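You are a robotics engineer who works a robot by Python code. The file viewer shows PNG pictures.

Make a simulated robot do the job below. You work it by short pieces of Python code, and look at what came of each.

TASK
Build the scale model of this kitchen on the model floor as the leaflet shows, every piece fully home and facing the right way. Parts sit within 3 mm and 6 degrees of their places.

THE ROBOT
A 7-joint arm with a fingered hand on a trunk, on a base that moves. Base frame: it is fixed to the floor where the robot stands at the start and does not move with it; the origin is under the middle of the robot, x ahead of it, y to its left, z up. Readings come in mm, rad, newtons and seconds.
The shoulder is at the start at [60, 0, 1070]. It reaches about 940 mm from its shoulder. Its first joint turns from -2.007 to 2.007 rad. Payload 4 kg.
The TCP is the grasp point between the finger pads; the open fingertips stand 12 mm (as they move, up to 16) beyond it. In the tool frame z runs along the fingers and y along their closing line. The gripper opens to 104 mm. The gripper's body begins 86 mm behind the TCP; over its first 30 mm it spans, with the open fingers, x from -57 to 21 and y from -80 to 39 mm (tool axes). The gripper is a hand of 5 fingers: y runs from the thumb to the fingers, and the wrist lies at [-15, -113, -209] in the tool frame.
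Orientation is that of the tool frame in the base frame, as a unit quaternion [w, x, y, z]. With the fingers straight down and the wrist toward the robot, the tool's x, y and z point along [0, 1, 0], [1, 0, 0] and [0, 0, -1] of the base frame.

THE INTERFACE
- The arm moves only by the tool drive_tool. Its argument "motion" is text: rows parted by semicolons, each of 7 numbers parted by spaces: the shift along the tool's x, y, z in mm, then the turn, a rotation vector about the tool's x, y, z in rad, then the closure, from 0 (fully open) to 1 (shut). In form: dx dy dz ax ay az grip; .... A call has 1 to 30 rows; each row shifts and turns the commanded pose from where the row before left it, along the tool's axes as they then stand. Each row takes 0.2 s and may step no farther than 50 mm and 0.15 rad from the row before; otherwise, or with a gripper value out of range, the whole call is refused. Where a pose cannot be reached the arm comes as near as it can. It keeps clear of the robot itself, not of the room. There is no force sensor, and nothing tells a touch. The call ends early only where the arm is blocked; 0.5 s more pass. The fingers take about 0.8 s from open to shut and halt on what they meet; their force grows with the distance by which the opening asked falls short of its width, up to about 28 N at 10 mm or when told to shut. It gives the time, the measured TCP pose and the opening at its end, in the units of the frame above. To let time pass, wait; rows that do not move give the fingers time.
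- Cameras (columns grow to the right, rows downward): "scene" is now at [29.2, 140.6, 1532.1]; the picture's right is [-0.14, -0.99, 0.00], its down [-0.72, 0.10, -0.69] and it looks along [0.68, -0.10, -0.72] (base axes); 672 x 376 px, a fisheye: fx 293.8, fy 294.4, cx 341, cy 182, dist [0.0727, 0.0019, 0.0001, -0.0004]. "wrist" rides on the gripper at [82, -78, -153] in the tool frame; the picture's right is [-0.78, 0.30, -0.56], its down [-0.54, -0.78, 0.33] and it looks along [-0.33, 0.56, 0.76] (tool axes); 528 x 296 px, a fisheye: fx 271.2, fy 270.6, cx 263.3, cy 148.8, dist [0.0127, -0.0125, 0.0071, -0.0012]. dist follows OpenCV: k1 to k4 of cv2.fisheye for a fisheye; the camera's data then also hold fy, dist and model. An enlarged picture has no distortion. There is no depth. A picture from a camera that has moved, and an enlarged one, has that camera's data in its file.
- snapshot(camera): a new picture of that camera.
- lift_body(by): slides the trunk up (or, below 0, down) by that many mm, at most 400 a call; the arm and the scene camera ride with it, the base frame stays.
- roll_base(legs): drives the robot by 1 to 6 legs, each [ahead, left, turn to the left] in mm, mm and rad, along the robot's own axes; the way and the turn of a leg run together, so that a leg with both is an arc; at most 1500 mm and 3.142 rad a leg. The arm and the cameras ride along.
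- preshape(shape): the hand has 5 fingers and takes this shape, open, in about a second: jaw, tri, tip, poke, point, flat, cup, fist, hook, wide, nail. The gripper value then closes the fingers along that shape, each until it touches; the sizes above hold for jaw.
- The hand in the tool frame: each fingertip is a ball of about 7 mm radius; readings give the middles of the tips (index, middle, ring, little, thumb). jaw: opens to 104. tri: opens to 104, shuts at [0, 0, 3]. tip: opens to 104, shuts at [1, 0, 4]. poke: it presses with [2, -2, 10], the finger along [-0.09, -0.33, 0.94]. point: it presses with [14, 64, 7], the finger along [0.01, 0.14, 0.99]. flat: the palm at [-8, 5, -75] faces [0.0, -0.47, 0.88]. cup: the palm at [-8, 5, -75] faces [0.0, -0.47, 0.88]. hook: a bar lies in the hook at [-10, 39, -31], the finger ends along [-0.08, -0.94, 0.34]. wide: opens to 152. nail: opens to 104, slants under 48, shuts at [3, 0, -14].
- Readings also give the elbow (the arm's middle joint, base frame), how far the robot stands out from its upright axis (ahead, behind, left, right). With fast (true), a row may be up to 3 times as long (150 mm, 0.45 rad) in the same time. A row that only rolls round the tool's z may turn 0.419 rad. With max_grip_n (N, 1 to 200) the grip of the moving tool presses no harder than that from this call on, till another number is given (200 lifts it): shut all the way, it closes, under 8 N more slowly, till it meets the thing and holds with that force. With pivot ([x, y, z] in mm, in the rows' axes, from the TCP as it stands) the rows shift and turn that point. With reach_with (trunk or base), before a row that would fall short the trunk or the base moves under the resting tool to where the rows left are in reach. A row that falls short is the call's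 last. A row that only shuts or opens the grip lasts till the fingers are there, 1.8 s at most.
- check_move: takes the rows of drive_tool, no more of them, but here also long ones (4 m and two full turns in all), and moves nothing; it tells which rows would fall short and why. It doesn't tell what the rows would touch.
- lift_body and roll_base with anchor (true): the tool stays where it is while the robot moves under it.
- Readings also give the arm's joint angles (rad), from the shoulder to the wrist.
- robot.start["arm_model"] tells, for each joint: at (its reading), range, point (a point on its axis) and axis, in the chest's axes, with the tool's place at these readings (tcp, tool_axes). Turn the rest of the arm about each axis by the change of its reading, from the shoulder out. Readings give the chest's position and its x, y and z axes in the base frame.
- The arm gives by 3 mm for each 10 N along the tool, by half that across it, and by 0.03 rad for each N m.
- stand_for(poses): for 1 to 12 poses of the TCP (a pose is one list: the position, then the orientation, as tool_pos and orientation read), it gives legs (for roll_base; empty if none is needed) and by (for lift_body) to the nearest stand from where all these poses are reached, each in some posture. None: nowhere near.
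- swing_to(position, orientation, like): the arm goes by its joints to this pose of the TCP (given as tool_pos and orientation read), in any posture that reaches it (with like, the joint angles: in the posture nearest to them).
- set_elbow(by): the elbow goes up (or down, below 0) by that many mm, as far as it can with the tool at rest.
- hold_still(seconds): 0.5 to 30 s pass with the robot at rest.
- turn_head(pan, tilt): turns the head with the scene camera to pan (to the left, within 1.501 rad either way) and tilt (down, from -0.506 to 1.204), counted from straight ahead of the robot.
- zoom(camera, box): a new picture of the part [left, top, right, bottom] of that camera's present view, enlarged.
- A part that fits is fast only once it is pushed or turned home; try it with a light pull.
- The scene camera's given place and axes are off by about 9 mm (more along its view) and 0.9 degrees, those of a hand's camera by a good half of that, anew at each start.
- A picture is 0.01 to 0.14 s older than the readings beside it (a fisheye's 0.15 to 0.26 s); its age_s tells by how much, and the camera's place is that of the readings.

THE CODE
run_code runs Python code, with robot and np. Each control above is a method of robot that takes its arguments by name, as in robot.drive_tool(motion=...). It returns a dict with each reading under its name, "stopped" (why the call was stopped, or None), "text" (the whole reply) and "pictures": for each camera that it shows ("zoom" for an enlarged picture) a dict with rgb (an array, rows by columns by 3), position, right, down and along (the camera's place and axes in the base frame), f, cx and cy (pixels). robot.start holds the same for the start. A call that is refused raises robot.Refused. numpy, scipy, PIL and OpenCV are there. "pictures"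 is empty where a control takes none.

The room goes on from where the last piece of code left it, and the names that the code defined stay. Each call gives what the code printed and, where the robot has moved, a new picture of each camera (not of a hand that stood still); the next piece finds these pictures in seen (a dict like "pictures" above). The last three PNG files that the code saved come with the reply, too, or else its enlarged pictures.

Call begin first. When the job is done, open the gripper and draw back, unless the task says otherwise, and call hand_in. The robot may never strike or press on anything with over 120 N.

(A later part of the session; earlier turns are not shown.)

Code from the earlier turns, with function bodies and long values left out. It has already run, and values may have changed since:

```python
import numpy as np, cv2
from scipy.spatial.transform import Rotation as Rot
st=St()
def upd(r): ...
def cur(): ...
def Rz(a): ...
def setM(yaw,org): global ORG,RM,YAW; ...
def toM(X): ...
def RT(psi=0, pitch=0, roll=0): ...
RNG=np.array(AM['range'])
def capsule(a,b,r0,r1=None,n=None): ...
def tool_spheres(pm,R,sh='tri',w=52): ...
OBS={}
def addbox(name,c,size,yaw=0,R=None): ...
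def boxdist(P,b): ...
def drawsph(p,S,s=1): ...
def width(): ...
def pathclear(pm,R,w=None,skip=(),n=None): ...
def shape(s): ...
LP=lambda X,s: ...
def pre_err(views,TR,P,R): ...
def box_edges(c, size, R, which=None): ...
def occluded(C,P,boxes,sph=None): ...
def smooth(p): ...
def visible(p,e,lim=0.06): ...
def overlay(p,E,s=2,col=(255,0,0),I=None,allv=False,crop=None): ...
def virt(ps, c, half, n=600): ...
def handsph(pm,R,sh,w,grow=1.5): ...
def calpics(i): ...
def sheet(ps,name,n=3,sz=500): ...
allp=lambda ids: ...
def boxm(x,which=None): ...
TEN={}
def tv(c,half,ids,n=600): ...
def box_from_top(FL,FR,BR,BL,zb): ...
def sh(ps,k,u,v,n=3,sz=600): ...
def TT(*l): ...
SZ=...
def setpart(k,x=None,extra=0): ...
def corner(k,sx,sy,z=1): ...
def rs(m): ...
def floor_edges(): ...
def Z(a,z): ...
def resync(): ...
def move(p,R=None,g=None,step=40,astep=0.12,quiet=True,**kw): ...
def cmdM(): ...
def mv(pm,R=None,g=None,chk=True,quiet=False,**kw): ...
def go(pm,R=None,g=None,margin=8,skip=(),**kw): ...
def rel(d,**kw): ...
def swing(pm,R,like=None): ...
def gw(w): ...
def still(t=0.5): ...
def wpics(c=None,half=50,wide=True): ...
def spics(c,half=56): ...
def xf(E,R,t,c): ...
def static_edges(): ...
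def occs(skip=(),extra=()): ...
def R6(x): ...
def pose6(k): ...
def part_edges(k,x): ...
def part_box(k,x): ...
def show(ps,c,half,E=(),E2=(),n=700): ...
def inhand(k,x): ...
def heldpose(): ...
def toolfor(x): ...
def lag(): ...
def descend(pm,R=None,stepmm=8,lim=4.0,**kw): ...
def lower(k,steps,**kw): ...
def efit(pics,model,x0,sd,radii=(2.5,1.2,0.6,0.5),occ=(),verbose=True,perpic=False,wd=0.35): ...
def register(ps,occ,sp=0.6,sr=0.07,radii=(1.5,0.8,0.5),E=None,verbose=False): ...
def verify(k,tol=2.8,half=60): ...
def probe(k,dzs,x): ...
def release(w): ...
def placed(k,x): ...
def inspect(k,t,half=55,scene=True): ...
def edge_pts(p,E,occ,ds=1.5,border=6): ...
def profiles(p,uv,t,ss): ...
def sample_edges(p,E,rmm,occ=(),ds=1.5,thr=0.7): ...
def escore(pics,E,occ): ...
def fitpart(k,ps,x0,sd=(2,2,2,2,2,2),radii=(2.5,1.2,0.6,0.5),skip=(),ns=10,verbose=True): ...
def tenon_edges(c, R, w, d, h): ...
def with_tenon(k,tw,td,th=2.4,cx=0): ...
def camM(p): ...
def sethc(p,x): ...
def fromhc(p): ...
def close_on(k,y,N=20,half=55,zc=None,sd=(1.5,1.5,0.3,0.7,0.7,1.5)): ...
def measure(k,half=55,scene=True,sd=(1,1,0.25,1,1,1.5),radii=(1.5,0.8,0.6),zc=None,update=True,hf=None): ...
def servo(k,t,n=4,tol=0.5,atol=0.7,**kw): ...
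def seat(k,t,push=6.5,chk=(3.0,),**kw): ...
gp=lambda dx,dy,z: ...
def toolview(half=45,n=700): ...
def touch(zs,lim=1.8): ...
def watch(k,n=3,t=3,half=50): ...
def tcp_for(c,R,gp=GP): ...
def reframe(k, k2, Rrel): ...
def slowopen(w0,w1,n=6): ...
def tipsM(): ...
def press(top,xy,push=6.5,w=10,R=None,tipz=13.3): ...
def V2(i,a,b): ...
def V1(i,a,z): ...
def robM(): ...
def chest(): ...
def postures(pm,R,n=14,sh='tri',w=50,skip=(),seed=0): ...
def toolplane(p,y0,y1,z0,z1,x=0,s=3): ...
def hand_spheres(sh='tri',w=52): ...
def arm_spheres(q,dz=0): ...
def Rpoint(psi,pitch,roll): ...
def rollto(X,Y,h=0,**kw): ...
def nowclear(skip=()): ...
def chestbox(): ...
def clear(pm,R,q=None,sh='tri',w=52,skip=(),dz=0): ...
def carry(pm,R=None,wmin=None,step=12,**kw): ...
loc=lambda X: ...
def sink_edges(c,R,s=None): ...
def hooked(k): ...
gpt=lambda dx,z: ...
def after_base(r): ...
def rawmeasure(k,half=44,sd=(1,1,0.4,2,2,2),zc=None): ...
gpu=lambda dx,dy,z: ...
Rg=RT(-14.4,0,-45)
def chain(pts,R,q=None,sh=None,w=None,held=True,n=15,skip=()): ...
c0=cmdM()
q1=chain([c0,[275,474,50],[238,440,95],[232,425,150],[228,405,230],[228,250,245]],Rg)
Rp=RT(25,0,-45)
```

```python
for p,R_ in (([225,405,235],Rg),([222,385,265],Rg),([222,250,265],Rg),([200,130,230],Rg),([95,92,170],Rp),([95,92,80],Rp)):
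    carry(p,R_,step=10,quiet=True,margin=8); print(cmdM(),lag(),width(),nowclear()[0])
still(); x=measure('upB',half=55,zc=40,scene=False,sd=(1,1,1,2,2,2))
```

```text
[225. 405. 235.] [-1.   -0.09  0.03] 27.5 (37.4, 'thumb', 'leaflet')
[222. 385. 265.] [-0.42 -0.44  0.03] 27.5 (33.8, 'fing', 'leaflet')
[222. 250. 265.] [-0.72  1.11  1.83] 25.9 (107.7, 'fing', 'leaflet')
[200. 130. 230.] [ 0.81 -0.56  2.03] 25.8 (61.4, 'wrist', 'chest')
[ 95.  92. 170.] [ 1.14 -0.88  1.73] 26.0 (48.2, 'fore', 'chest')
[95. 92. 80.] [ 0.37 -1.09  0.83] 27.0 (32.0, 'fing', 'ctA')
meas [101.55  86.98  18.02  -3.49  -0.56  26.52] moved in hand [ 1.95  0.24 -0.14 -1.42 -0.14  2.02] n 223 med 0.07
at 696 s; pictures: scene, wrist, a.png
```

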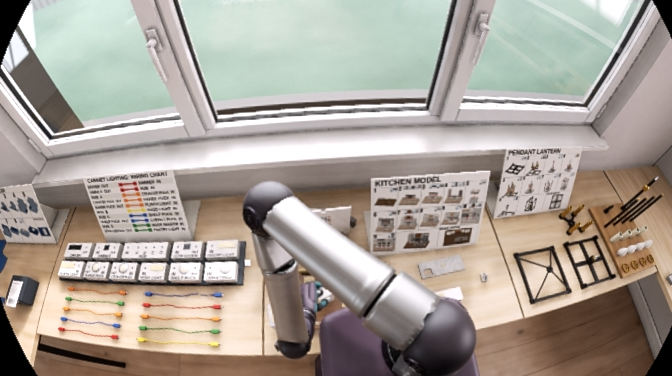

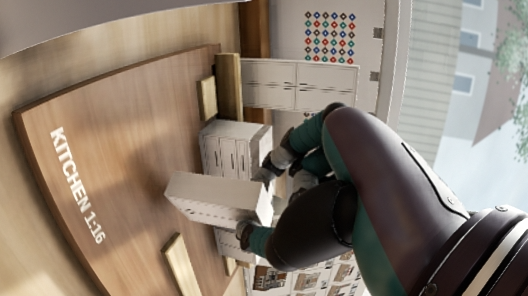

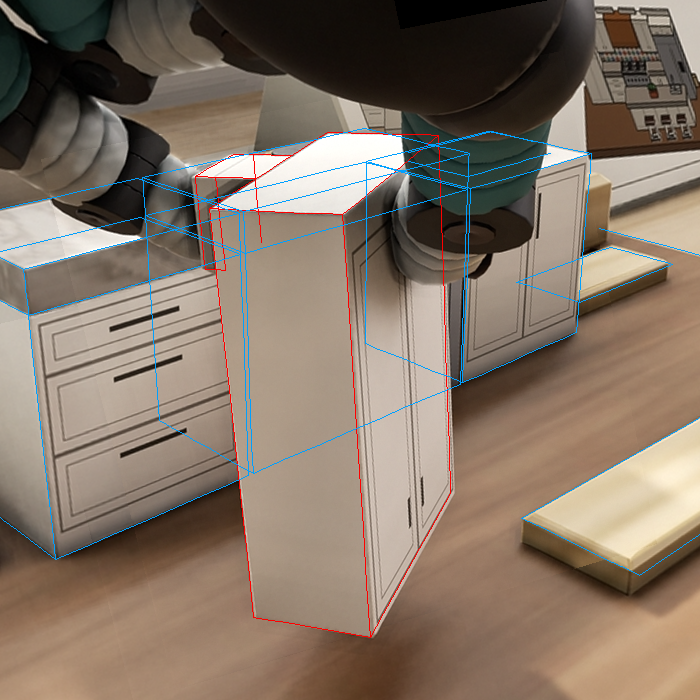

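```python
inhand('upB',x+np.r_[-lag(),0,0,0]); t=np.array([100,87,8,0,0,25.])
pm,R_=toolfor(t); mv(pm,R_,step=4,astep=0.02,quiet=True); still(); x=measure('upB',half=55,zc=40,scene=False,sd=(1,1,1,2,2,2)); print(lag())
z0=cmdM()[2]-x[2]
touch([z0+3,z0+1,z0,z0-1],lim=1.8); x=measure('upB',half=55,zc=40,scene=False,sd=(1,1,1,2,2,2)); print(width())
```

```text
meas [98.18 85.57  8.33  0.85  0.11 23.84] moved in hand [-2.03 -0.38  0.41  0.7   0.22 -1.13] n 212 med 0.06
[ 0.77 -0.37 -0.09]
z 65.5 lag 0.3 | z 63.5 lag -0.1 | z 62.5 lag 0.4 | z 61.5 lag 1.1 | 
meas [96.75 85.92  0.63  2.71  0.67 22.41] moved in hand [-2.4   0.65 -0.36  1.95  0.49 -1.41] n 216 med 0.05
26.5
at 700 s; pictures: scene, wrist, a.png
```

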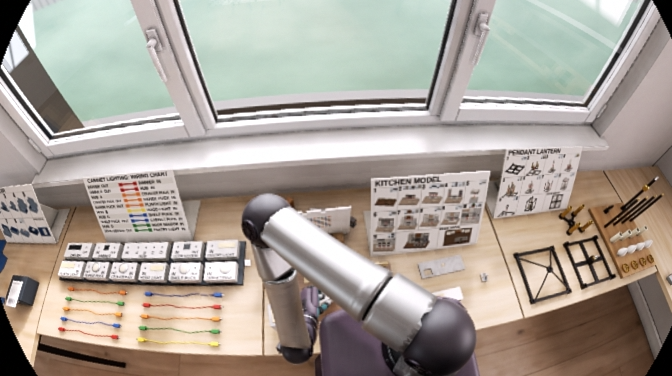

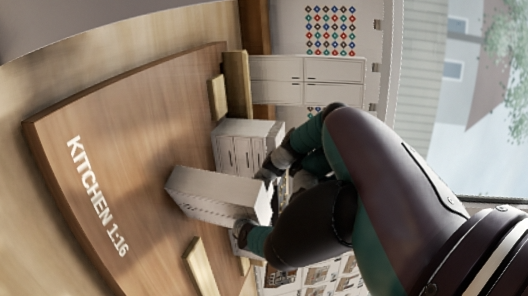

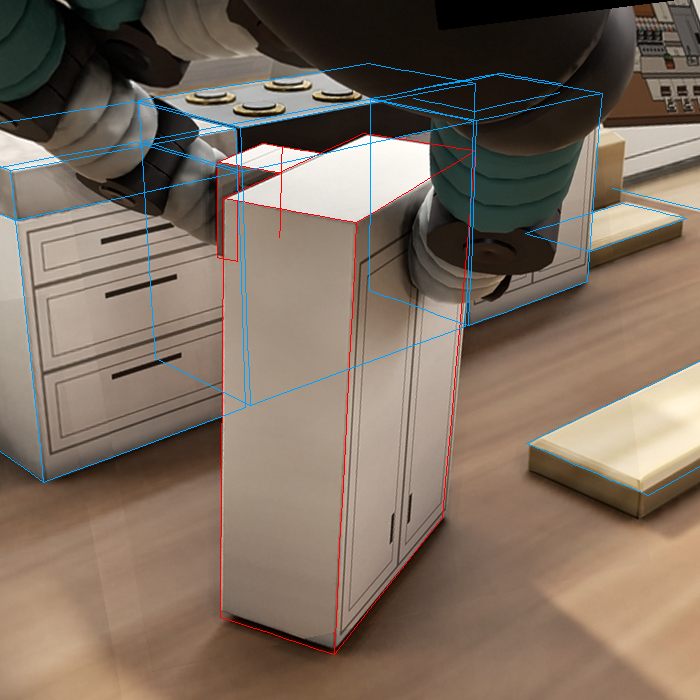

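```python
slowopen(24,48,n=8); st.hold=None
setpart('upB',np.r_[96,87,0,22.5,SZ['upB']])
y=verify('upB',tol=5) if False else None
ps=register(wpics(np.array([96,87,40.]),55),occs()); y=fitpart('upB',ps,pose6('upB'),(2,2,0.3,1,1,2)); setpart('upB',np.r_[y[:2],0,y[5],SZ['upB']])
show(ps,y[:3]+[0,0,40],55,part_edges('upB',y)).save('a.png'); print(nowclear())
rel([-6,-3,30],step=8); rel([10,10,90],step=25)
```

```text
fit upB [98.76 86.61 -1.1   0.04 -0.   22.89] n 667 med 0.07 score 2.77
[(12.9, 'thumb', 'upB'), (14.6, 'fing', 'upB'), (15.7, 'curl', 'upB')]
at [91.1 84.6 91.5] err [ 1.1 -0.4  0. ] rot [-0.   0.1  0.1] w 47.8 q [-0.82  1.57  0.48  2.   -1.96  1.61  2.37]
at [100.   94.9 180.1] err [-0.  -0.2 -1.4] rot [-0.   0.1  0.1] w 47.8 q [-0.74  1.34  0.55  2.2  -1.89  1.62  2.33]
at 706 s; pictures: scene, wrist, a.png
```

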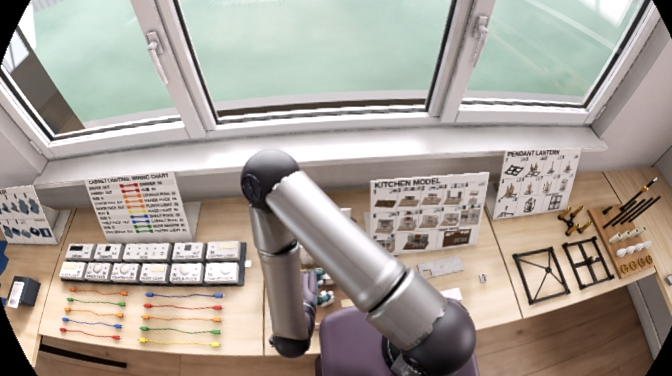

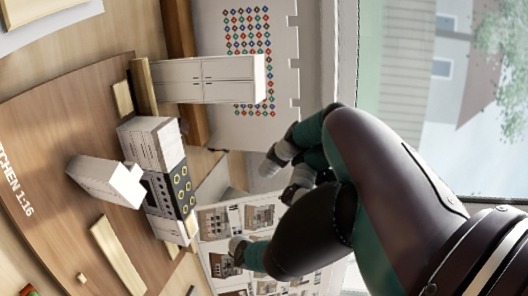

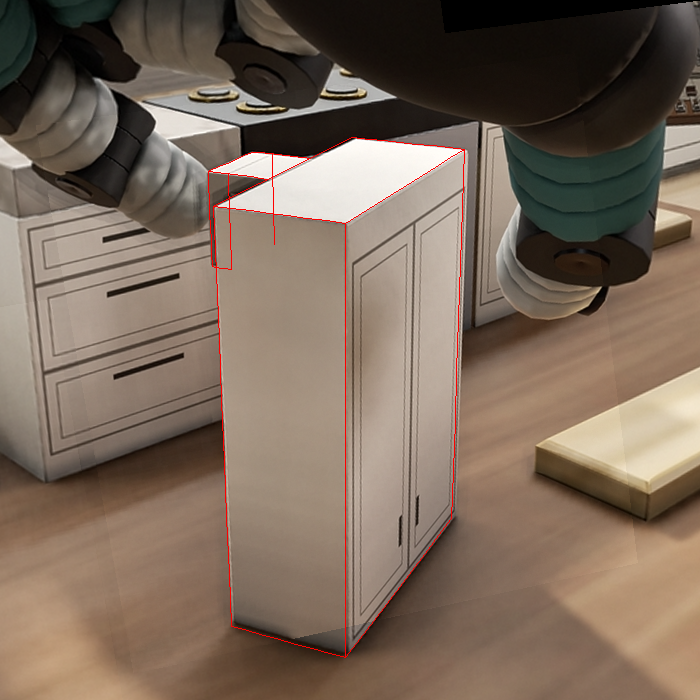

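```python
print(RNG)
PT=np.array([13.3,64,0.])
for psi,pit,ro in [(0,-36,0),(0,-30,0),(0,-25,-10),(0,-25,-20),(0,-20,-30),(0,-15,-35),(0,-10,-40)]:
    R_=RT(psi,pit,ro); pm=tcp_for([462,480,-9.1+7],R_,PT)
    c=[x for x in clear(pm,R_,None,'point',50,skip=('ctB',)) if x[2]!='table'][:3]; ct=[x for x in clear(pm,R_,None,'point',50) if x[2] in('table','ctB') and x[1]!='fing'][:1]
    print((psi,pit,ro),pm.round(),c,ct)
    for a in postures(pm,R_,n=14,sh='point')[:3]: print('    ',a[0],a[1],a[2],a[3])
```

```text
[[-1.95  1.95]
 [-0.31  2.71]
 [-2.57  2.57]
 [ 0.03  2.65]
 [-2.86  2.86]
 [-2.01  2.01]
 [-3.    3.  ]]
(0, -36, 0) [475. 428.  36.] [(14.1, 'wrist', 'sill'), (26.7, 'cam', 'sill'), (32.8, 'wrist', 'leaflet')] [(39.1, 'thumb', 'ctB')]
     25.7 ('upper', 'chest') [ 0.25  1.71 -0.42  0.58  0.55  0.9  -0.54] [350. 221. 486.]
     25.4 ('fore', 'leaflet') [ 0.44  1.69  0.23  0.58  2.85 -0.87  2.86] [415. 198. 492.]
     25.1 ('fore', 'leaflet') [ 0.46  1.69  0.27  0.58 -0.33  0.87 -0.27] [418. 197. 491.]
(0, -30, 0) [475. 425.  30.] [(5.3, 'wrist', 'leaflet'), (27.7, 'cam', 'leaflet'), (33.6, 'wrist', 'sill')] [(37.9, 'thumb', 'ctB')]
     7.7 ('fore', 'leaflet') [ 0.36  1.61 -0.07  0.78  0.18  0.65 -0.49] [390. 212. 522.]
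     7.2 ('fore', 'leaflet') [ 0.16  1.68 -0.59  0.78 -2.21 -0.77  2.37] [320. 228. 497.]
     7.0 ('fore', 'leaflet') [ 0.49  1.62  0.24  0.78  2.85 -0.66  2.85] [430. 194. 518.]
(0, -25, -10) [475. 423.  27.] [(-15.1, 'wrist', 'leaflet'), (15.6, 'cam', 'leaflet'), (25.6, 'cam', 'strut2')] [(35.7, 'thumb', 'ctB')]
     -12.3 ('fore', 'leaflet') [ 0.09  1.6  -0.51  0.97 -2.24 -0.49  2.25] [296. 233. 523.]
     -12.3 ('fore', 'leaflet') [ 0.57  1.59  0.44  0.97  2.14 -0.51 -2.99] [454. 180. 529.]
     -12.3 ('fore', 'leaflet') [ 0.38  1.54  0.06  0.97  2.85 -0.39  2.93] [394. 210. 546.]
(0, -25, -20) [474. 424.  29.] [(-19.5, 'wrist', 'leaflet'), (6.7, 'cam', 'strut2'), (17.4, 'cam', 'leaflet')] [(34.2, 'thumb', 'ctB')]
     -16.8 ('fore', 'leaflet') [-0.03  1.62 -0.59  1.03 -2.29 -0.38  2.31] [256. 234. 518.]
     -16.8 ('fore', 'leaflet') [ 0.35  1.53  0.12  1.03  2.27 -0.39 -2.9 ] [384. 214. 550.]
     -16.8 ('fore', 'leaflet') [ 0.45  1.55  0.3   1.03  1.97 -0.47 -2.77] [417. 200. 543.]
(0, -20, -30) [474. 422.  26.] [(-36.5, 'wrist', 'leaflet'), (5.1, 'cam', 'strut2'), (12.3, 'cam', 'leaflet')] [(30.9, 'thumb', 'ctB')]
     -31.9 ('fore', 'leaflet') [ 0.59  1.63  0.6   1.15 -1.98  0.7   0.8 ] [461. 174. 514.]
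     -31.9 ('fore', 'leaflet') [ 0.1   1.53 -0.22  1.15 -1.16  0.19  0.8 ] [299. 233. 549.]
     -31.9 ('fore', 'leaflet') [ 0.58  1.62  0.58  1.15 -1.96  0.68  0.81] [458. 177. 517.]
(0, -15, -35) [473. 420.  22.] [(-30.0, 'wrist', 'leaflet'), (-4.6, 'cam', 'strut2'), (9.7, 'cam', 'leaflet')] [(28.5, 'thumb', 'ctB')]
     -20.8 ('fore', 'leaflet') [ 0.59  1.64  0.58  1.22 -2.25  0.75  1.05] [459. 175. 509.]
     -20.8 ('fore', 'leaflet') [-0.27  1.72 -0.75  1.22 -1.1  -0.11  1.31] [172. 217. 481.]
     -20.8 ('fore', 'leaflet') [-0.13  1.62 -0.51  1.22  0.97 -0.08 -1.01] [220. 231. 518.]
(0, -10, -40) [472. 418.  17.] [(-34.0, 'wrist', 'leaflet'), (-10.8, 'cam', 'strut2'), (-3.9, 'wrist', 'strut2')] [(26.0, 'thumb', 'ctB')]
     -13.2 ('fore', 'leaflet') [-0.08  1.61 -0.37  1.26 -2.19  0.33  2.05] [237. 233. 519.]
     -13.2 ('fore', 'leaflet') [ 0.43  1.61  0.34  1.26 -2.36  0.74  1.4 ] [412. 203. 522.]
     -13.2 ('fore', 'leaflet') [-0.47  1.93 -0.99  1.26 -0.74 -0.19  1.32] [117. 176. 412.]
at 706 s; pictures: none, as the robot has not moved
```

```python
Rd=RT(0,-34,0); PT=np.array([13.9,63,0.]); tp=lambda x,y,z,R_=None: tcp_for([x,y,z],Rd if R_ is None else R_,PT)
print(tp(0,0,0))
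pts=[cmdM(),[150,170,260],[170,250,290],tp(190,440,270),tp(190,462,150),tp(200,478,30),tp(330,480,25),tp(462,480,25),tp(462,480,-2)]
Rs=[st.cmd[1],RT(10,-5,-25),RT(0,-20,0)]+[Rd]*6
chain(pts,Rs,sh='point',held=False);
```

```text
[ 13.9  -52.23  35.23]
[150. 170. 260.] e 0.000 [(17.4, 'wrist', 'chest'), (19.1, 'fore', 'chest'), (59.6, 'palm', 'chest')] held None q [-0.13  0.8   0.67  2.39 -1.92  1.08  2.07]
[170. 250. 290.] e 0.000 [(66.7, 'wrist', 'chest'), (68.6, 'fore', 'chest'), (99.9, 'fing', 'wall')] held None q [ 0.44  0.71  0.81  2.13 -1.34  0.55  1.36]
[203.9  387.77 305.23] e 0.000 [(77.6, 'curl', 'leaflet'), (77.7, 'fing', 'sill'), (79.9, 'fing', 'leaflet')] held None q [ 0.47  1.07  0.93  1.43 -0.95  1.06  0.65]
[203.9  409.77 185.23] e 0.000 [(21.7, 'palm', 'sill'), (27.6, 'fing', 'sill'), (27.8, 'curl', 'sill')] held None q [ 0.37  1.32  0.81  1.28 -1.06  0.92  0.65]
[213.9  425.77  65.23] e 0.000 [(9.2, 'palm', 'sill'), (21.0, 'curl', 'sill'), (21.0, 'fing', 'sill')] held None q [ 0.3   1.6   0.74  1.02 -1.11  0.83  0.57]
[343.9  427.77  60.23] e 0.000 [(19.8, 'wrist', 'sill'), (26.4, 'wrist', 'leaflet'), (26.9, 'palm', 'sill')] held None q [ 0.51  1.62  0.76  0.96 -1.09  0.84  0.3 ]
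[475.9  427.77  60.23] e 0.000 [(19.8, 'wrist', 'sill'), (26.0, 'fing', 'ctB'), (27.1, 'palm', 'sill')] held None q [ 0.66  1.7   0.81  0.73 -1.04  0.93 -0.04]
[475.9  427.77  33.23] e 0.000 [(-1.0, 'fing', 'ctB'), (7.9, 'fing', 'table'), (15.4, 'fore', 'leaflet')] held None q [ 0.63  1.77  0.82  0.64 -1.03  0.92 -0.08]
at 706 s; pictures: none, as the robot has not moved
```

```python
go([130,200,250],RT(10,-5,-30),quiet=True); print(nowclear())
shape('point'); print(st.r['fingertips'])
for p,R_ in (([170,270,290],RT(0,-20,0)),(tp(190,435,270),Rd),(tp(190,438,150),Rd),(tp(190,445,40),Rd),(tp(230,478,25),Rd)):
    go(p,R_,margin=12,quiet=True,step=25); print(cmdM(),lag(),nowclear(),np.array(st.r['joint angles']))
```

```text
[(79.4, 'wrist', 'chest'), (80.1, 'fore', 'chest'), (113.2, 'fing', 'pantry')]
[[13.8, 63.8, -1.3], [-10.5, -7.7, -51.8], [-24.9, -11.0, -56.7], [-37.3, -10.8, -60.7], [18.3, 32.9, -27.4]]
[170. 270. 290.] [ 1.2  -2.1   0.23] [(96.7, 'fing', 'wall'), (116.6, 'fing', 'leaflet'), (118.9, 'curl', 'leaflet')] [ 0.45  0.73  0.81  2.07 -1.28  0.57  1.28]
[203.9  382.77 305.23] [-0.59 -0.88  1.2 ] [(81.1, 'curl', 'leaflet'), (82.1, 'fing', 'leaflet'), (83.1, 'fing', 'sill')] [ 0.47  1.04  0.92  1.46 -0.93  1.04  0.66]
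[203.9  385.77 185.23] [ 0.29 -0.91 -0.5 ] [(22.2, 'curl', 'leaflet'), (38.2, 'palm', 'leaflet'), (44.2, 'palm', 'sill')] [ 0.39  1.26  0.78  1.41 -1.06  0.86  0.72]
[203.9  392.77  75.23] [ 2.01 -0.92  0.9 ] [(18.0, 'wrist', 'leaflet'), (35.7, 'palm', 'leaflet'), (43.6, 'thumb', 'wall')] [ 0.31  1.49  0.68  1.22 -1.13  0.75  0.7 ]
[243.9  425.77  60.23] [ 0.   -0.42  1.  ] [(22.0, 'wrist', 'sill'), (25.9, 'wrist', 'leaflet'), (28.7, 'palm', 'sill')] [ 0.35  1.57  0.72  1.05 -1.09  0.81  0.52]
at 718 s; pictures: scene, wrist
```

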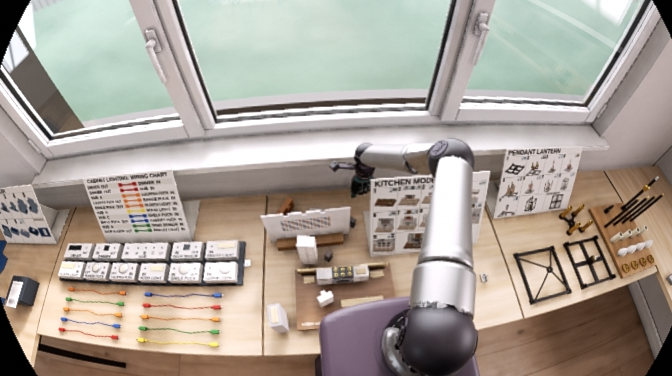

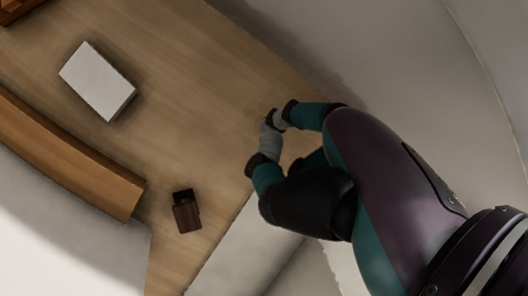

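```python
KEEP={'b1':wpics(np.array([[215,378,5.],[90,428,-5]]),40)}
for X_ in (280,340,400,440):
    c=pathclear(tp(X_,480,25),Rd); 
    if c[0][0]<12: raise RuntimeError(str(c))
    descend(tp(X_,480,25),Rd,stepmm=20); print(nowclear(),np.array(st.r['joint angles']))
ps=wpics(np.array([462,482.6,-9]),60,wide=False); y=fitpart('ctB',ps,pose6('ctB'),(3,3,0.6,0,0,3))
sheet([show(ps,y[:3],60,part_edges('ctB',y),n=600),spics(np.array([400,440,220.]),50)[0]],'a.png',2,600)
```

```text
down at [294.76 426.96  60.93] lag [ 0.86 -0.81  0.7 ]
[(20.8, 'wrist', 'sill'), (26.5, 'wrist', 'leaflet'), (27.6, 'palm', 'sill')] [ 0.43  1.57  0.71  1.03 -1.06  0.81  0.42]
down at [352.86 425.86  60.83] lag [-1.04 -1.91  0.6 ]
[(21.9, 'wrist', 'sill'), (25.4, 'wrist', 'leaflet'), (28.6, 'palm', 'sill')] [ 0.53  1.61  0.74  0.97 -1.08  0.83  0.29]
down at [415.67 427.35  60.53] lag [ 1.77 -0.42  0.3 ]
[(20.4, 'wrist', 'sill'), (26.9, 'wrist', 'leaflet'), (27.4, 'palm', 'sill')] [ 0.6   1.64  0.75  0.88 -1.03  0.86  0.13]
down at [452.64 428.45  61.13] lag [-1.26  0.68  0.9 ]
[(19.3, 'wrist', 'sill'), (26.2, 'palm', 'sill'), (27.0, 'fing', 'ctB')] [ 0.64  1.68  0.79  0.79 -1.04  0.9   0.02]
fit ctB [465.55 482.94 -18.59   0.     0.   -10.8 ] n 79 med 0.05 score 2.31
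at 734 s; pictures: scene, wrist, a.png
```

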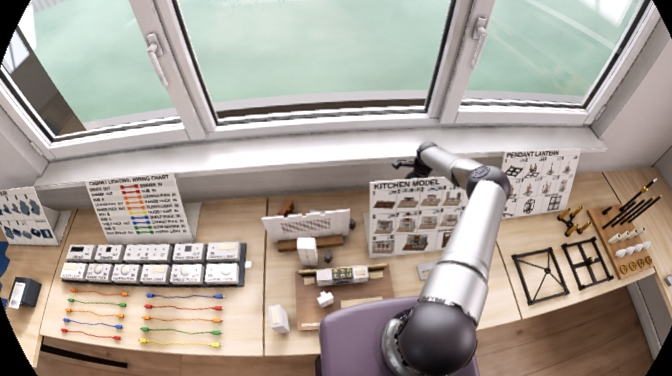

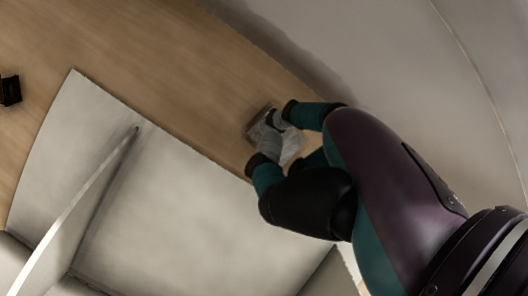

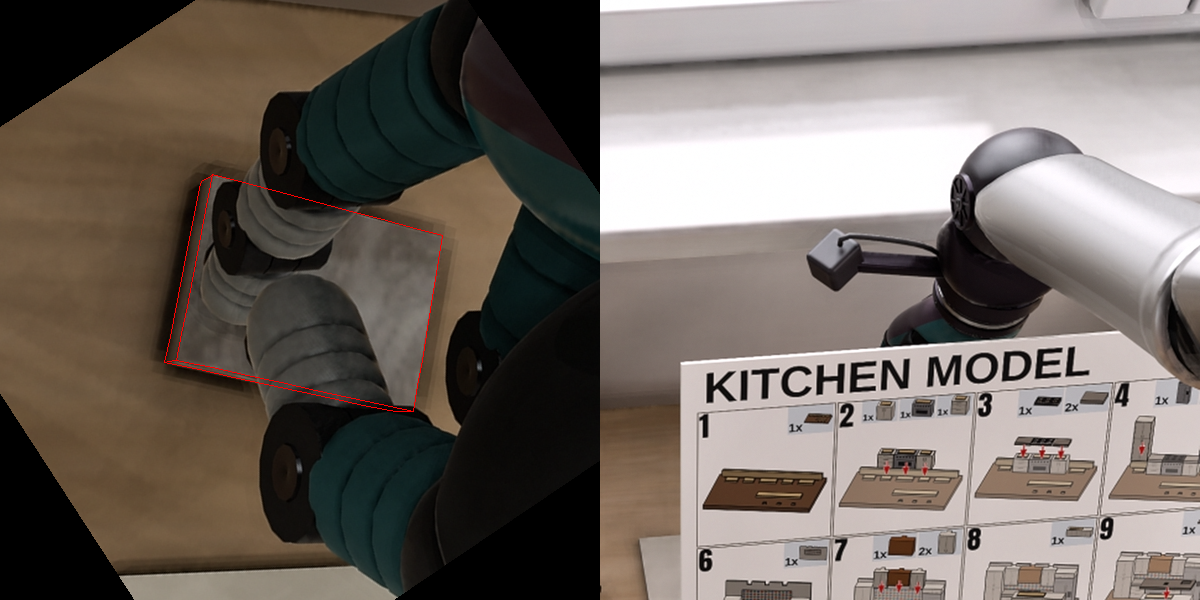

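```python
setpart('ctB',np.r_[465.5,483,-18,-10.8,SZ['ctB']])
descend(tp(460,483,8),Rd,stepmm=9); print(nowclear(),tipsM()[0])
for z in (4,2,0.5,-1,-2.5,-4,-5):
    mv(tp(460,483,z),Rd,quiet=True,chk=False,step=2); tz=tipsM()[0]; print(z,'lag',lag(),'tip',tz,st.r['fingertips'][0])
    if tz[2]-z>3.0: break
print(nowclear(skip=('ctB','table')))
```

```text
down at [474.04 430.83  43.43] lag [0.14 0.06 0.2 ]
[(9.3, 'fing', 'ctB'), (17.0, 'wrist', 'sill'), (18.2, 'fing', 'table')] [459.47 482.1    9.08]
4 lag [-1.   -1.92  0.1 ] tip [458.04 480.01   4.95] [14.6, 61.7, -0.1]
2 lag [-0.67 -0.25  0.2 ] tip [458.57 481.75   3.07] [14.6, 61.7, -0.1]
0.5 lag [-0.01 -0.52  0.2 ] tip [459.22 481.48   1.57] [14.6, 61.7, -0.1]
-1 lag [1.98 0.4  0.4 ] tip [461.12 482.46   0.4 ] [14.6, 61.7, -0.1]
-2.5 lag [0.67 0.13 1.3 ] tip [461.04 481.96  -0.6 ] [13.5, 61.7, 0.9]
-4 lag [1.81 0.14 2.5 ] tip [461.24 481.99   0.1 ] [14.3, 61.2, 0.1]
[(16.3, 'fore', 'leaflet'), (18.5, 'wrist', 'sill'), (24.7, 'wrist', 'leaflet')]
at 741 s; pictures: scene, wrist
```

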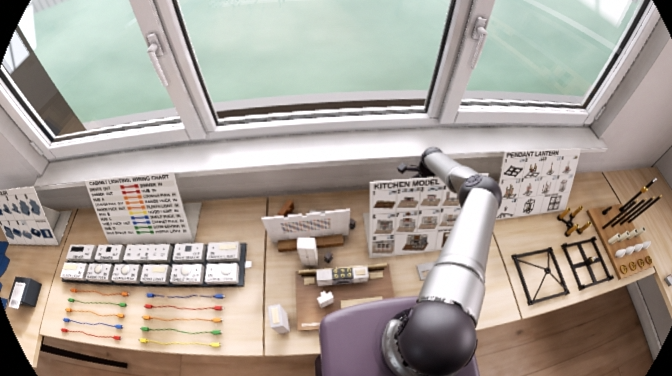

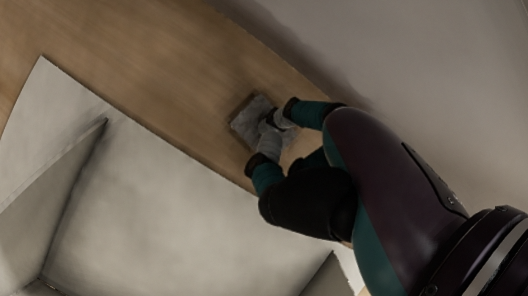

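```python
def fitB(y0,sd=(4,4,0.4,0,0,4)):
    ps=wpics(y0[:3]+[0,0,9],50,wide=False); y=fitpart('ctB',ps,y0,sd,(3,1.5,0.6)); fitB.I=show(ps,y[:3],55,part_edges('ctB',y),n=500); return y
mv(tp(460,483,-3.2),Rd,quiet=True,chk=False,step=2); y=fitB(pose6('ctB')); I1=fitB.I
mv(tp(440,483,-3.2),Rd,quiet=True,chk=False,step=3); print(lag(),tipsM()[0]); y2=fitB(y+[-17,0,0,0,0,0]); sheet([I1,fitB.I],'a.png',2,500)
```

```text
fit ctB [463.72 480.03 -17.56   0.     0.   -11.03] n 105 med 0.04 score 2.57
[0.44 1.79 2.5 ] [438.99 486.13  -1.33]
fit ctB [450.66 483.55 -17.57   0.     0.   -11.65] n 38 med 0.11 score 0.83
at 743 s; pictures: scene, wrist, a.png
```

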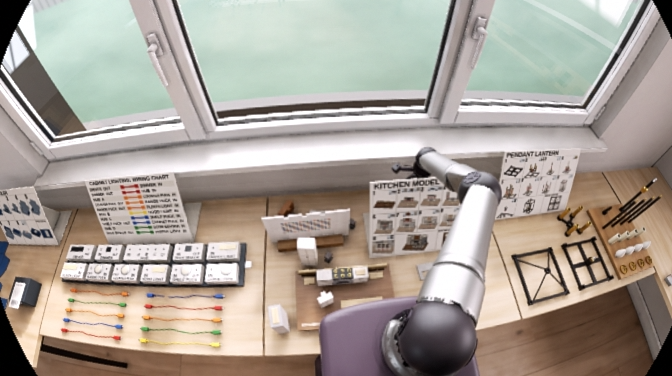

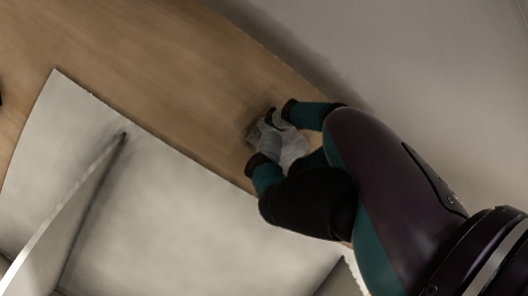

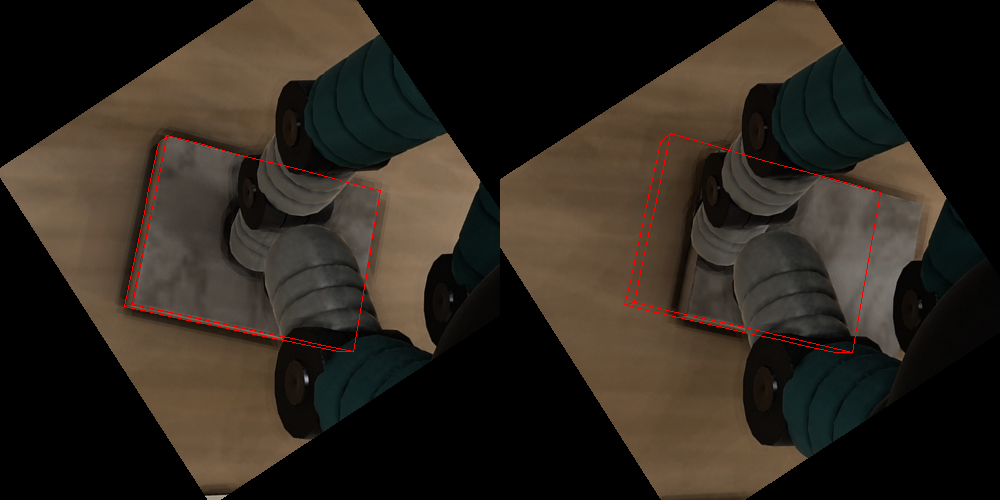

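```python
mv(tp(440,483,12),Rd,quiet=True,chk=False,step=5)
yB=fitB(y); I1=fitB.I
def Rfor(Y): return RT(0,-34.6+(Y-482)/273*57.3,0)
def tpm(x,y,z): R_=Rfor(y); return tp(x,y,z,R_),R_
for p in ([502,478,12],[502,478,-8.5]):
    pm,R_=tpm(*p); print(pathclear(pm,R_,skip=('table','ctB')))
pm,R_=tpm(502,478,12); descend(pm,R_,stepmm=20); print(nowclear())
yB=fitB(yB); sheet([I1,fitB.I],'a.png',2,500); print(tipsM()[0])
```

```text
fit ctB [463.59 482.4  -17.53   0.     0.   -10.89] n 76 med 0.07 score 2.16
[(17.1, 'wrist', 'sill'), (28.8, 'fore', 'leaflet'), (29.5, 'wrist', 'leaflet'), (30.8, 'palm', 'sill')]
[(11.3, 'fore', 'leaflet'), (17.1, 'wrist', 'sill'), (27.0, 'wrist', 'leaflet'), (30.0, 'cam', 'sill')]
down at [516.33 424.97  49.23] lag [ 0.43 -1.71  0.7 ]
[(17.7, 'fing', 'ctB'), (19.0, 'wrist', 'sill'), (22.8, 'fing', 'table')]
fit ctB [462.54 480.57 -17.43   0.     0.   -11.32] n 142 med 0.04 score 3.18
[501.74 475.61  13.24]
at 750 s; pictures: scene, wrist, a.png
```

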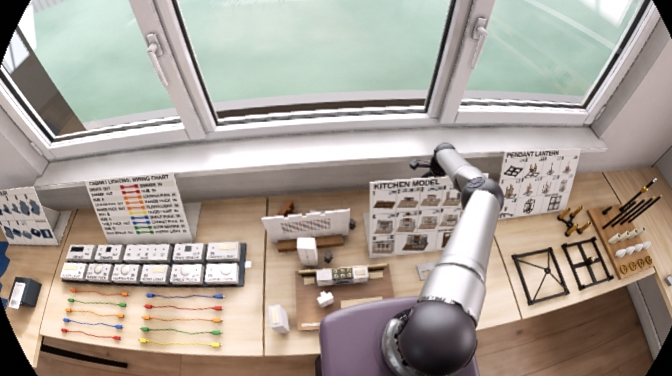

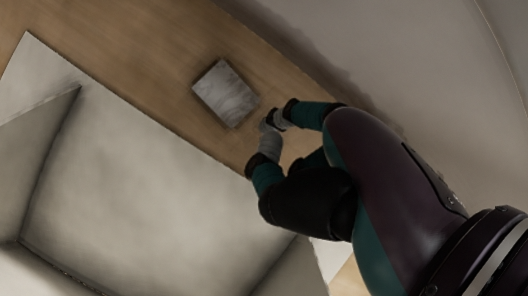

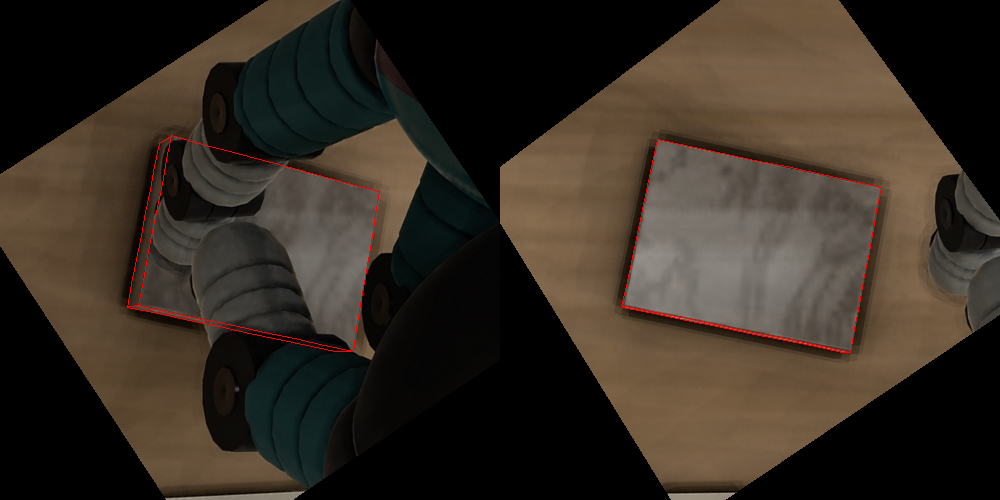

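```python
print(toM(st.r['elbow']),np.array(st.r['joint angles']))
upd(robot.set_elbow(by=25)); print(toM(st.r['elbow']),np.array(st.r['joint angles']),lag(),nowclear())
pm,R_=tpm(502,479,-8.5); print(pathclear(pm,R_,skip=('table','ctB')))
descend(pm,R_,stepmm=7,lim=2.5); print(nowclear(skip=('table','ctB')),tipsM()[0]); yB=fitB(yB); fitB.I.save('a.png')
```

```text
[473.31 160.66 465.33] [ 0.64  1.78  0.82  0.53 -0.98  1.   -0.21]
[454.17 174.03 487.03] [ 0.56  1.73  0.48  0.52 -0.58  0.93 -0.29] [ 0.65 -1.66  0.4 ] [(17.6, 'fing', 'ctB'), (19.0, 'wrist', 'sill'), (22.5, 'fing', 'table')]
[(13.2, 'fore', 'leaflet'), (16.8, 'wrist', 'sill'), (27.0, 'wrist', 'leaflet'), (29.8, 'cam', 'sill')]
down at [515.06 428.81  30.13] lag [-0.84  1.27  2.29]
[(14.6, 'fore', 'leaflet'), (15.2, 'wrist', 'sill'), (28.4, 'cam', 'sill')] [500.47 479.46  -5.86]
fit ctB [461.61 481.6  -18.33   0.     0.   -11.22] n 149 med 0.07 score 3.22
at 753 s; pictures: scene, wrist, a.png
```

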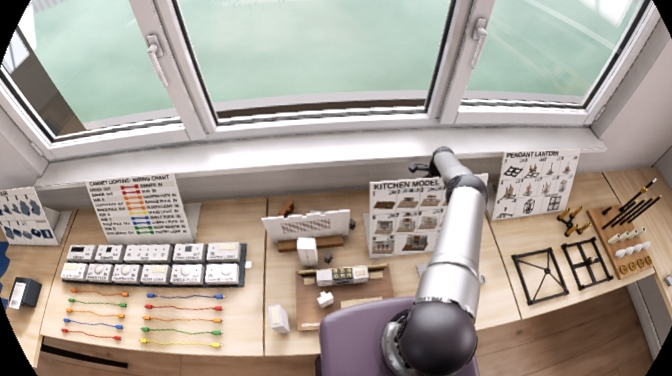

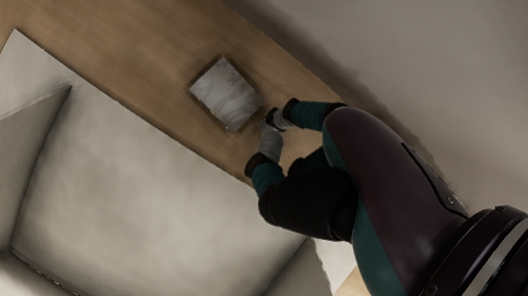

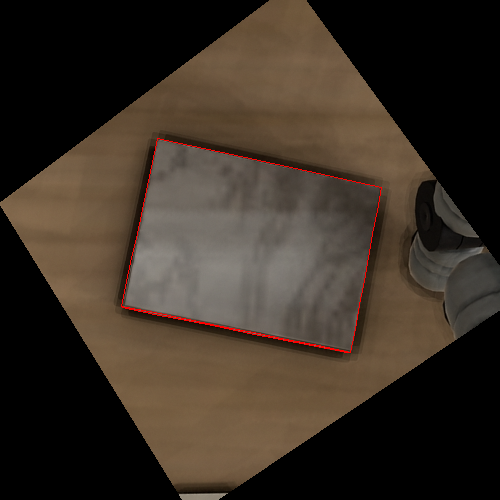

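```python
ims=[spics(np.array([490,420,240.]),45)[0]]
for z in (-5,-2,-5,-6.5,-8):
    pm,R_=tpm(502,479,z); mv(pm,R_,quiet=True,chk=False,step=2); print(z,lag(),tipsM()[0],st.r['fingertips'][0],np.degrees(Rot.from_matrix(RM.T@cur()[1]@R_.T@RM).as_rotvec()))
    if z==-2: ims.append(spics(np.array([490,420,240.]),45)[0])
sheet(ims,'a.png',2,700)
```

```text
-5 [-0.06 -0.48  1.79] [501.25 477.71  -2.86] [14.3, 62.2, 0.1] [-0.11  0.27  0.13]
-2 [ 1.4  -0.04  0.79] [502.88 478.19  -0.88] [14.3, 62.2, 0.1] [-0.11  0.22 -0.02]
-5 [1.11 0.04 0.49] [502.42 478.23  -4.16] [14.3, 62.2, 0.1] [-0.11  0.27  0.13]
-6.5 [ 1.7  -1.66  0.99] [503.01 476.52  -5.16] [14.3, 62.2, 0.1] [-0.11  0.27  0.13]
-8 [ 1.39 -0.45  1.49] [502.71 477.74  -6.16] [14.3, 62.2, 0.1] [-0.11  0.27  0.13]
at 757 s; pictures: scene, wrist, a.png
```

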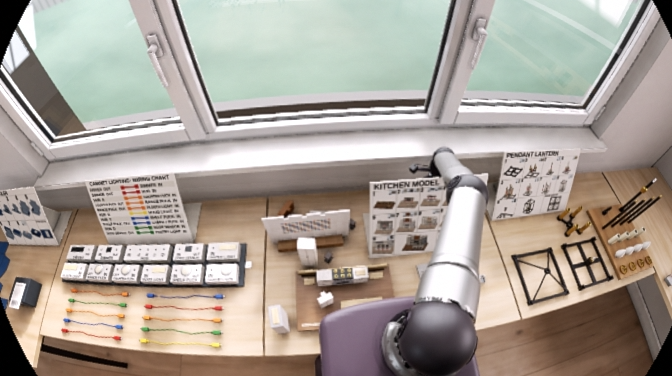

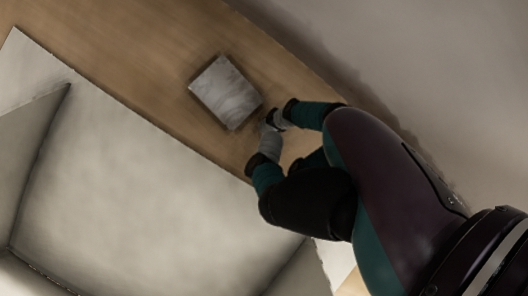

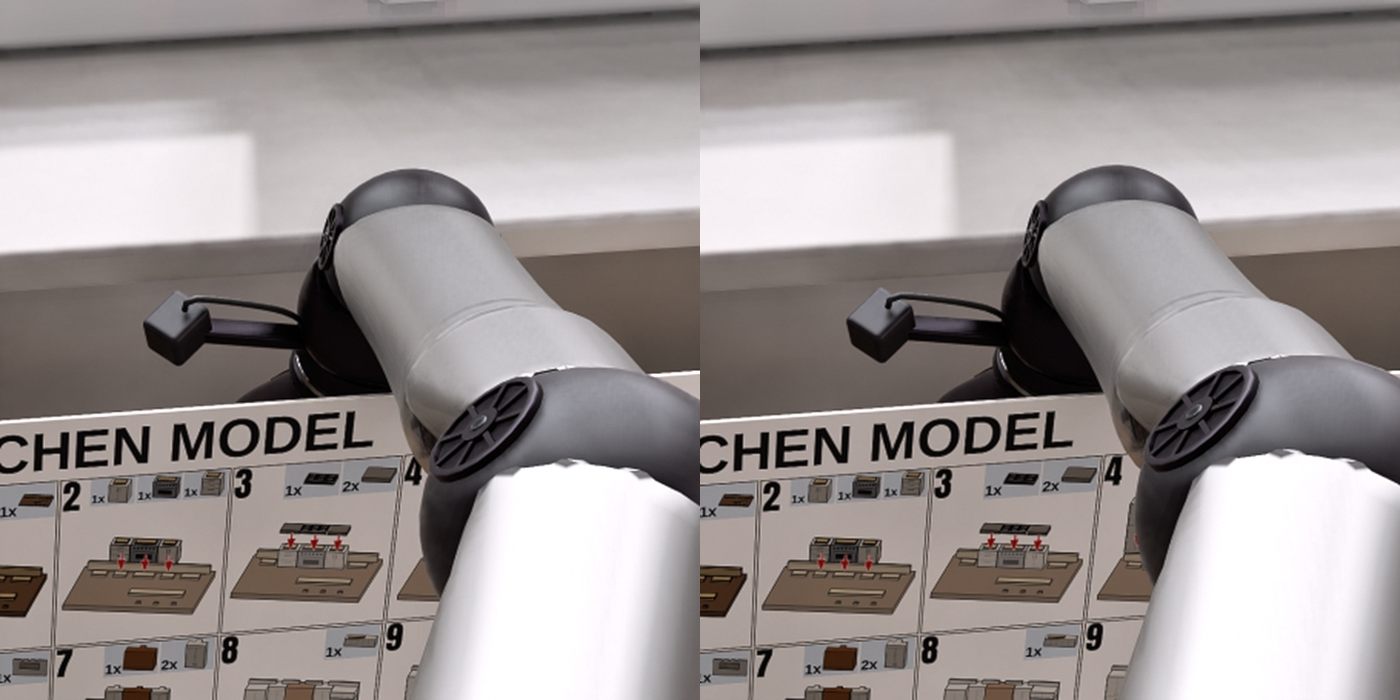

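```python
def simpush(y,cp,v,L,rho=15.5):
    c=y[:2].copy(); th=np.radians(y[5]); r=cp-c
    for i in range(int(L*2)):
        V=v*0.5; den=rho**2+r@r
        vx=((rho**2+r[0]**2)*V[0]+r[0]*r[1]*V[1])/den; vy=(r[0]*r[1]*V[0]+(rho**2+r[1]**2)*V[1])/den; w=(r[0]*vy-r[1]*vx)/rho**2
        c+=[vx,vy]; th+=w; r=np.array([[np.cos(w),-np.sin(w)],[np.sin(w),np.cos(w)]])@r
    return np.r_[c,y[2],0,0,np.degrees(th)]
def pushstep(y,goal,thg,L=22,zt=-8.5,rb=7.8,Rf=None):
    Rf=Rf or Rfor
    ex=Rz(y[5])[:2,0]; ey=Rz(y[5])[:2,1]; d=np.array(goal,float)-y[:2]; want=y[:2]+d/np.linalg.norm(d)*min(L,np.linalg.norm(d)); thw=y[5]+np.clip(thg-y[5],-12,12)
    def un(u): 
        a=np.radians(y[5]+180+u[1]); return y[:2]+ex*24.55+ey*u[0],np.array([np.cos(a),np.sin(a)])
    best=None; Lp=min(L,np.linalg.norm(d))
    for b in np.arange(-13,13.1,1.0):
        for a in np.arange(-28,28.1,4):
            cp,v=un((b,a)); z=simpush(y,cp,v,Lp); e=np.linalg.norm(z[:2]-want)**2+(0.4*(z[5]-thw))**2+0.002*a*a
            if best is None or e<best[0]: best=(e,cp,v,z,b,a)
    _,cp,v,z,b,a=best; s=cp+ex*rb
    def to(xy,step):
        R_=Rf(xy[1]); pm=tcp_for([xy[0],xy[1]+0.8,zt],R_,PT); mv(pm,R_,quiet=True,chk=False,step=step,astep=0.02)
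        if np.linalg.norm(lag())>4.5: raise RuntimeError('lag %s'%lag())
    t0=tipsM()[0][:2]; cur_b=(t0-y[:2])@ey; 
    if (t0-y[:2])@ex<24.55+rb+1.5 and abs(cur_b-b)>1.0: to(t0+ex*3,3)
    if abs(cur_b-b)>1.0 or (t0-y[:2])@ex>24.55+rb+3: to(s+ex*3,4)
    R_=Rf((s+v*Lp)[1]); c=pathclear(tcp_for(np.r_[s+v*Lp,zt],R_,PT),R_,skip=('table','ctB'))
    if c[0][0]<8: raise RuntimeError(str(c))
    to(s+v*Lp,2.5)
    y2=fitB(z,(3,3,0.3,0,0,6)); print('   b %.0f a %.0f pred'%(b,a),z[[0,1,5]],'tip',tipsM()[0],c[0],'lag',lag())
    if efit.med>0.1 or len(efit.r)<70: fitB.I.save('a.png'); raise RuntimeError('bad fit')
    return y2
yB=fitB(yB); ims=[]
for i in range(3):
    yB=pushstep(yB,(380,480),-11,L=15 if i==0 else 22); ims.append(fitB.I)
sheet(ims,'a.png',3,500)
```

```text
fit ctB [462.36 480.92 -19.07   0.     0.   -11.14] n 148 med 0.03 score 3.16
fit ctB [449.27 480.69 -17.3    0.     0.   -11.49] n 139 med 0.03 score 2.96
   b 5 a 12 pred [447.36 480.81 -11.4 ] tip [479.99 479.01  -7.46] (14.8, 'fore', 'leaflet') lag [ 0.61 -0.27  0.75]
fit ctB [430.63 483.45 -16.41   0.     0.   -12.25] n 138 med 0.02 score 3.05
   b 5 a 12 pred [427.27 480.68 -11.92] tip [461.7  478.39  -7.58] (16.1, 'fore', 'leaflet') lag [ 2.25 -0.59  0.58]
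fit ctB [410.87 485.16 -17.6    0.     0.   -12.27] n 138 med 0.08 score 2.90
   b 7 a 16 pred [408.68 482.05 -12.33] tip [441.1  481.23  -6.77] (15.2, 'wrist', 'sill') lag [-0.23 -0.84  1.35]
at 766 s; pictures: scene, wrist, a.png
```

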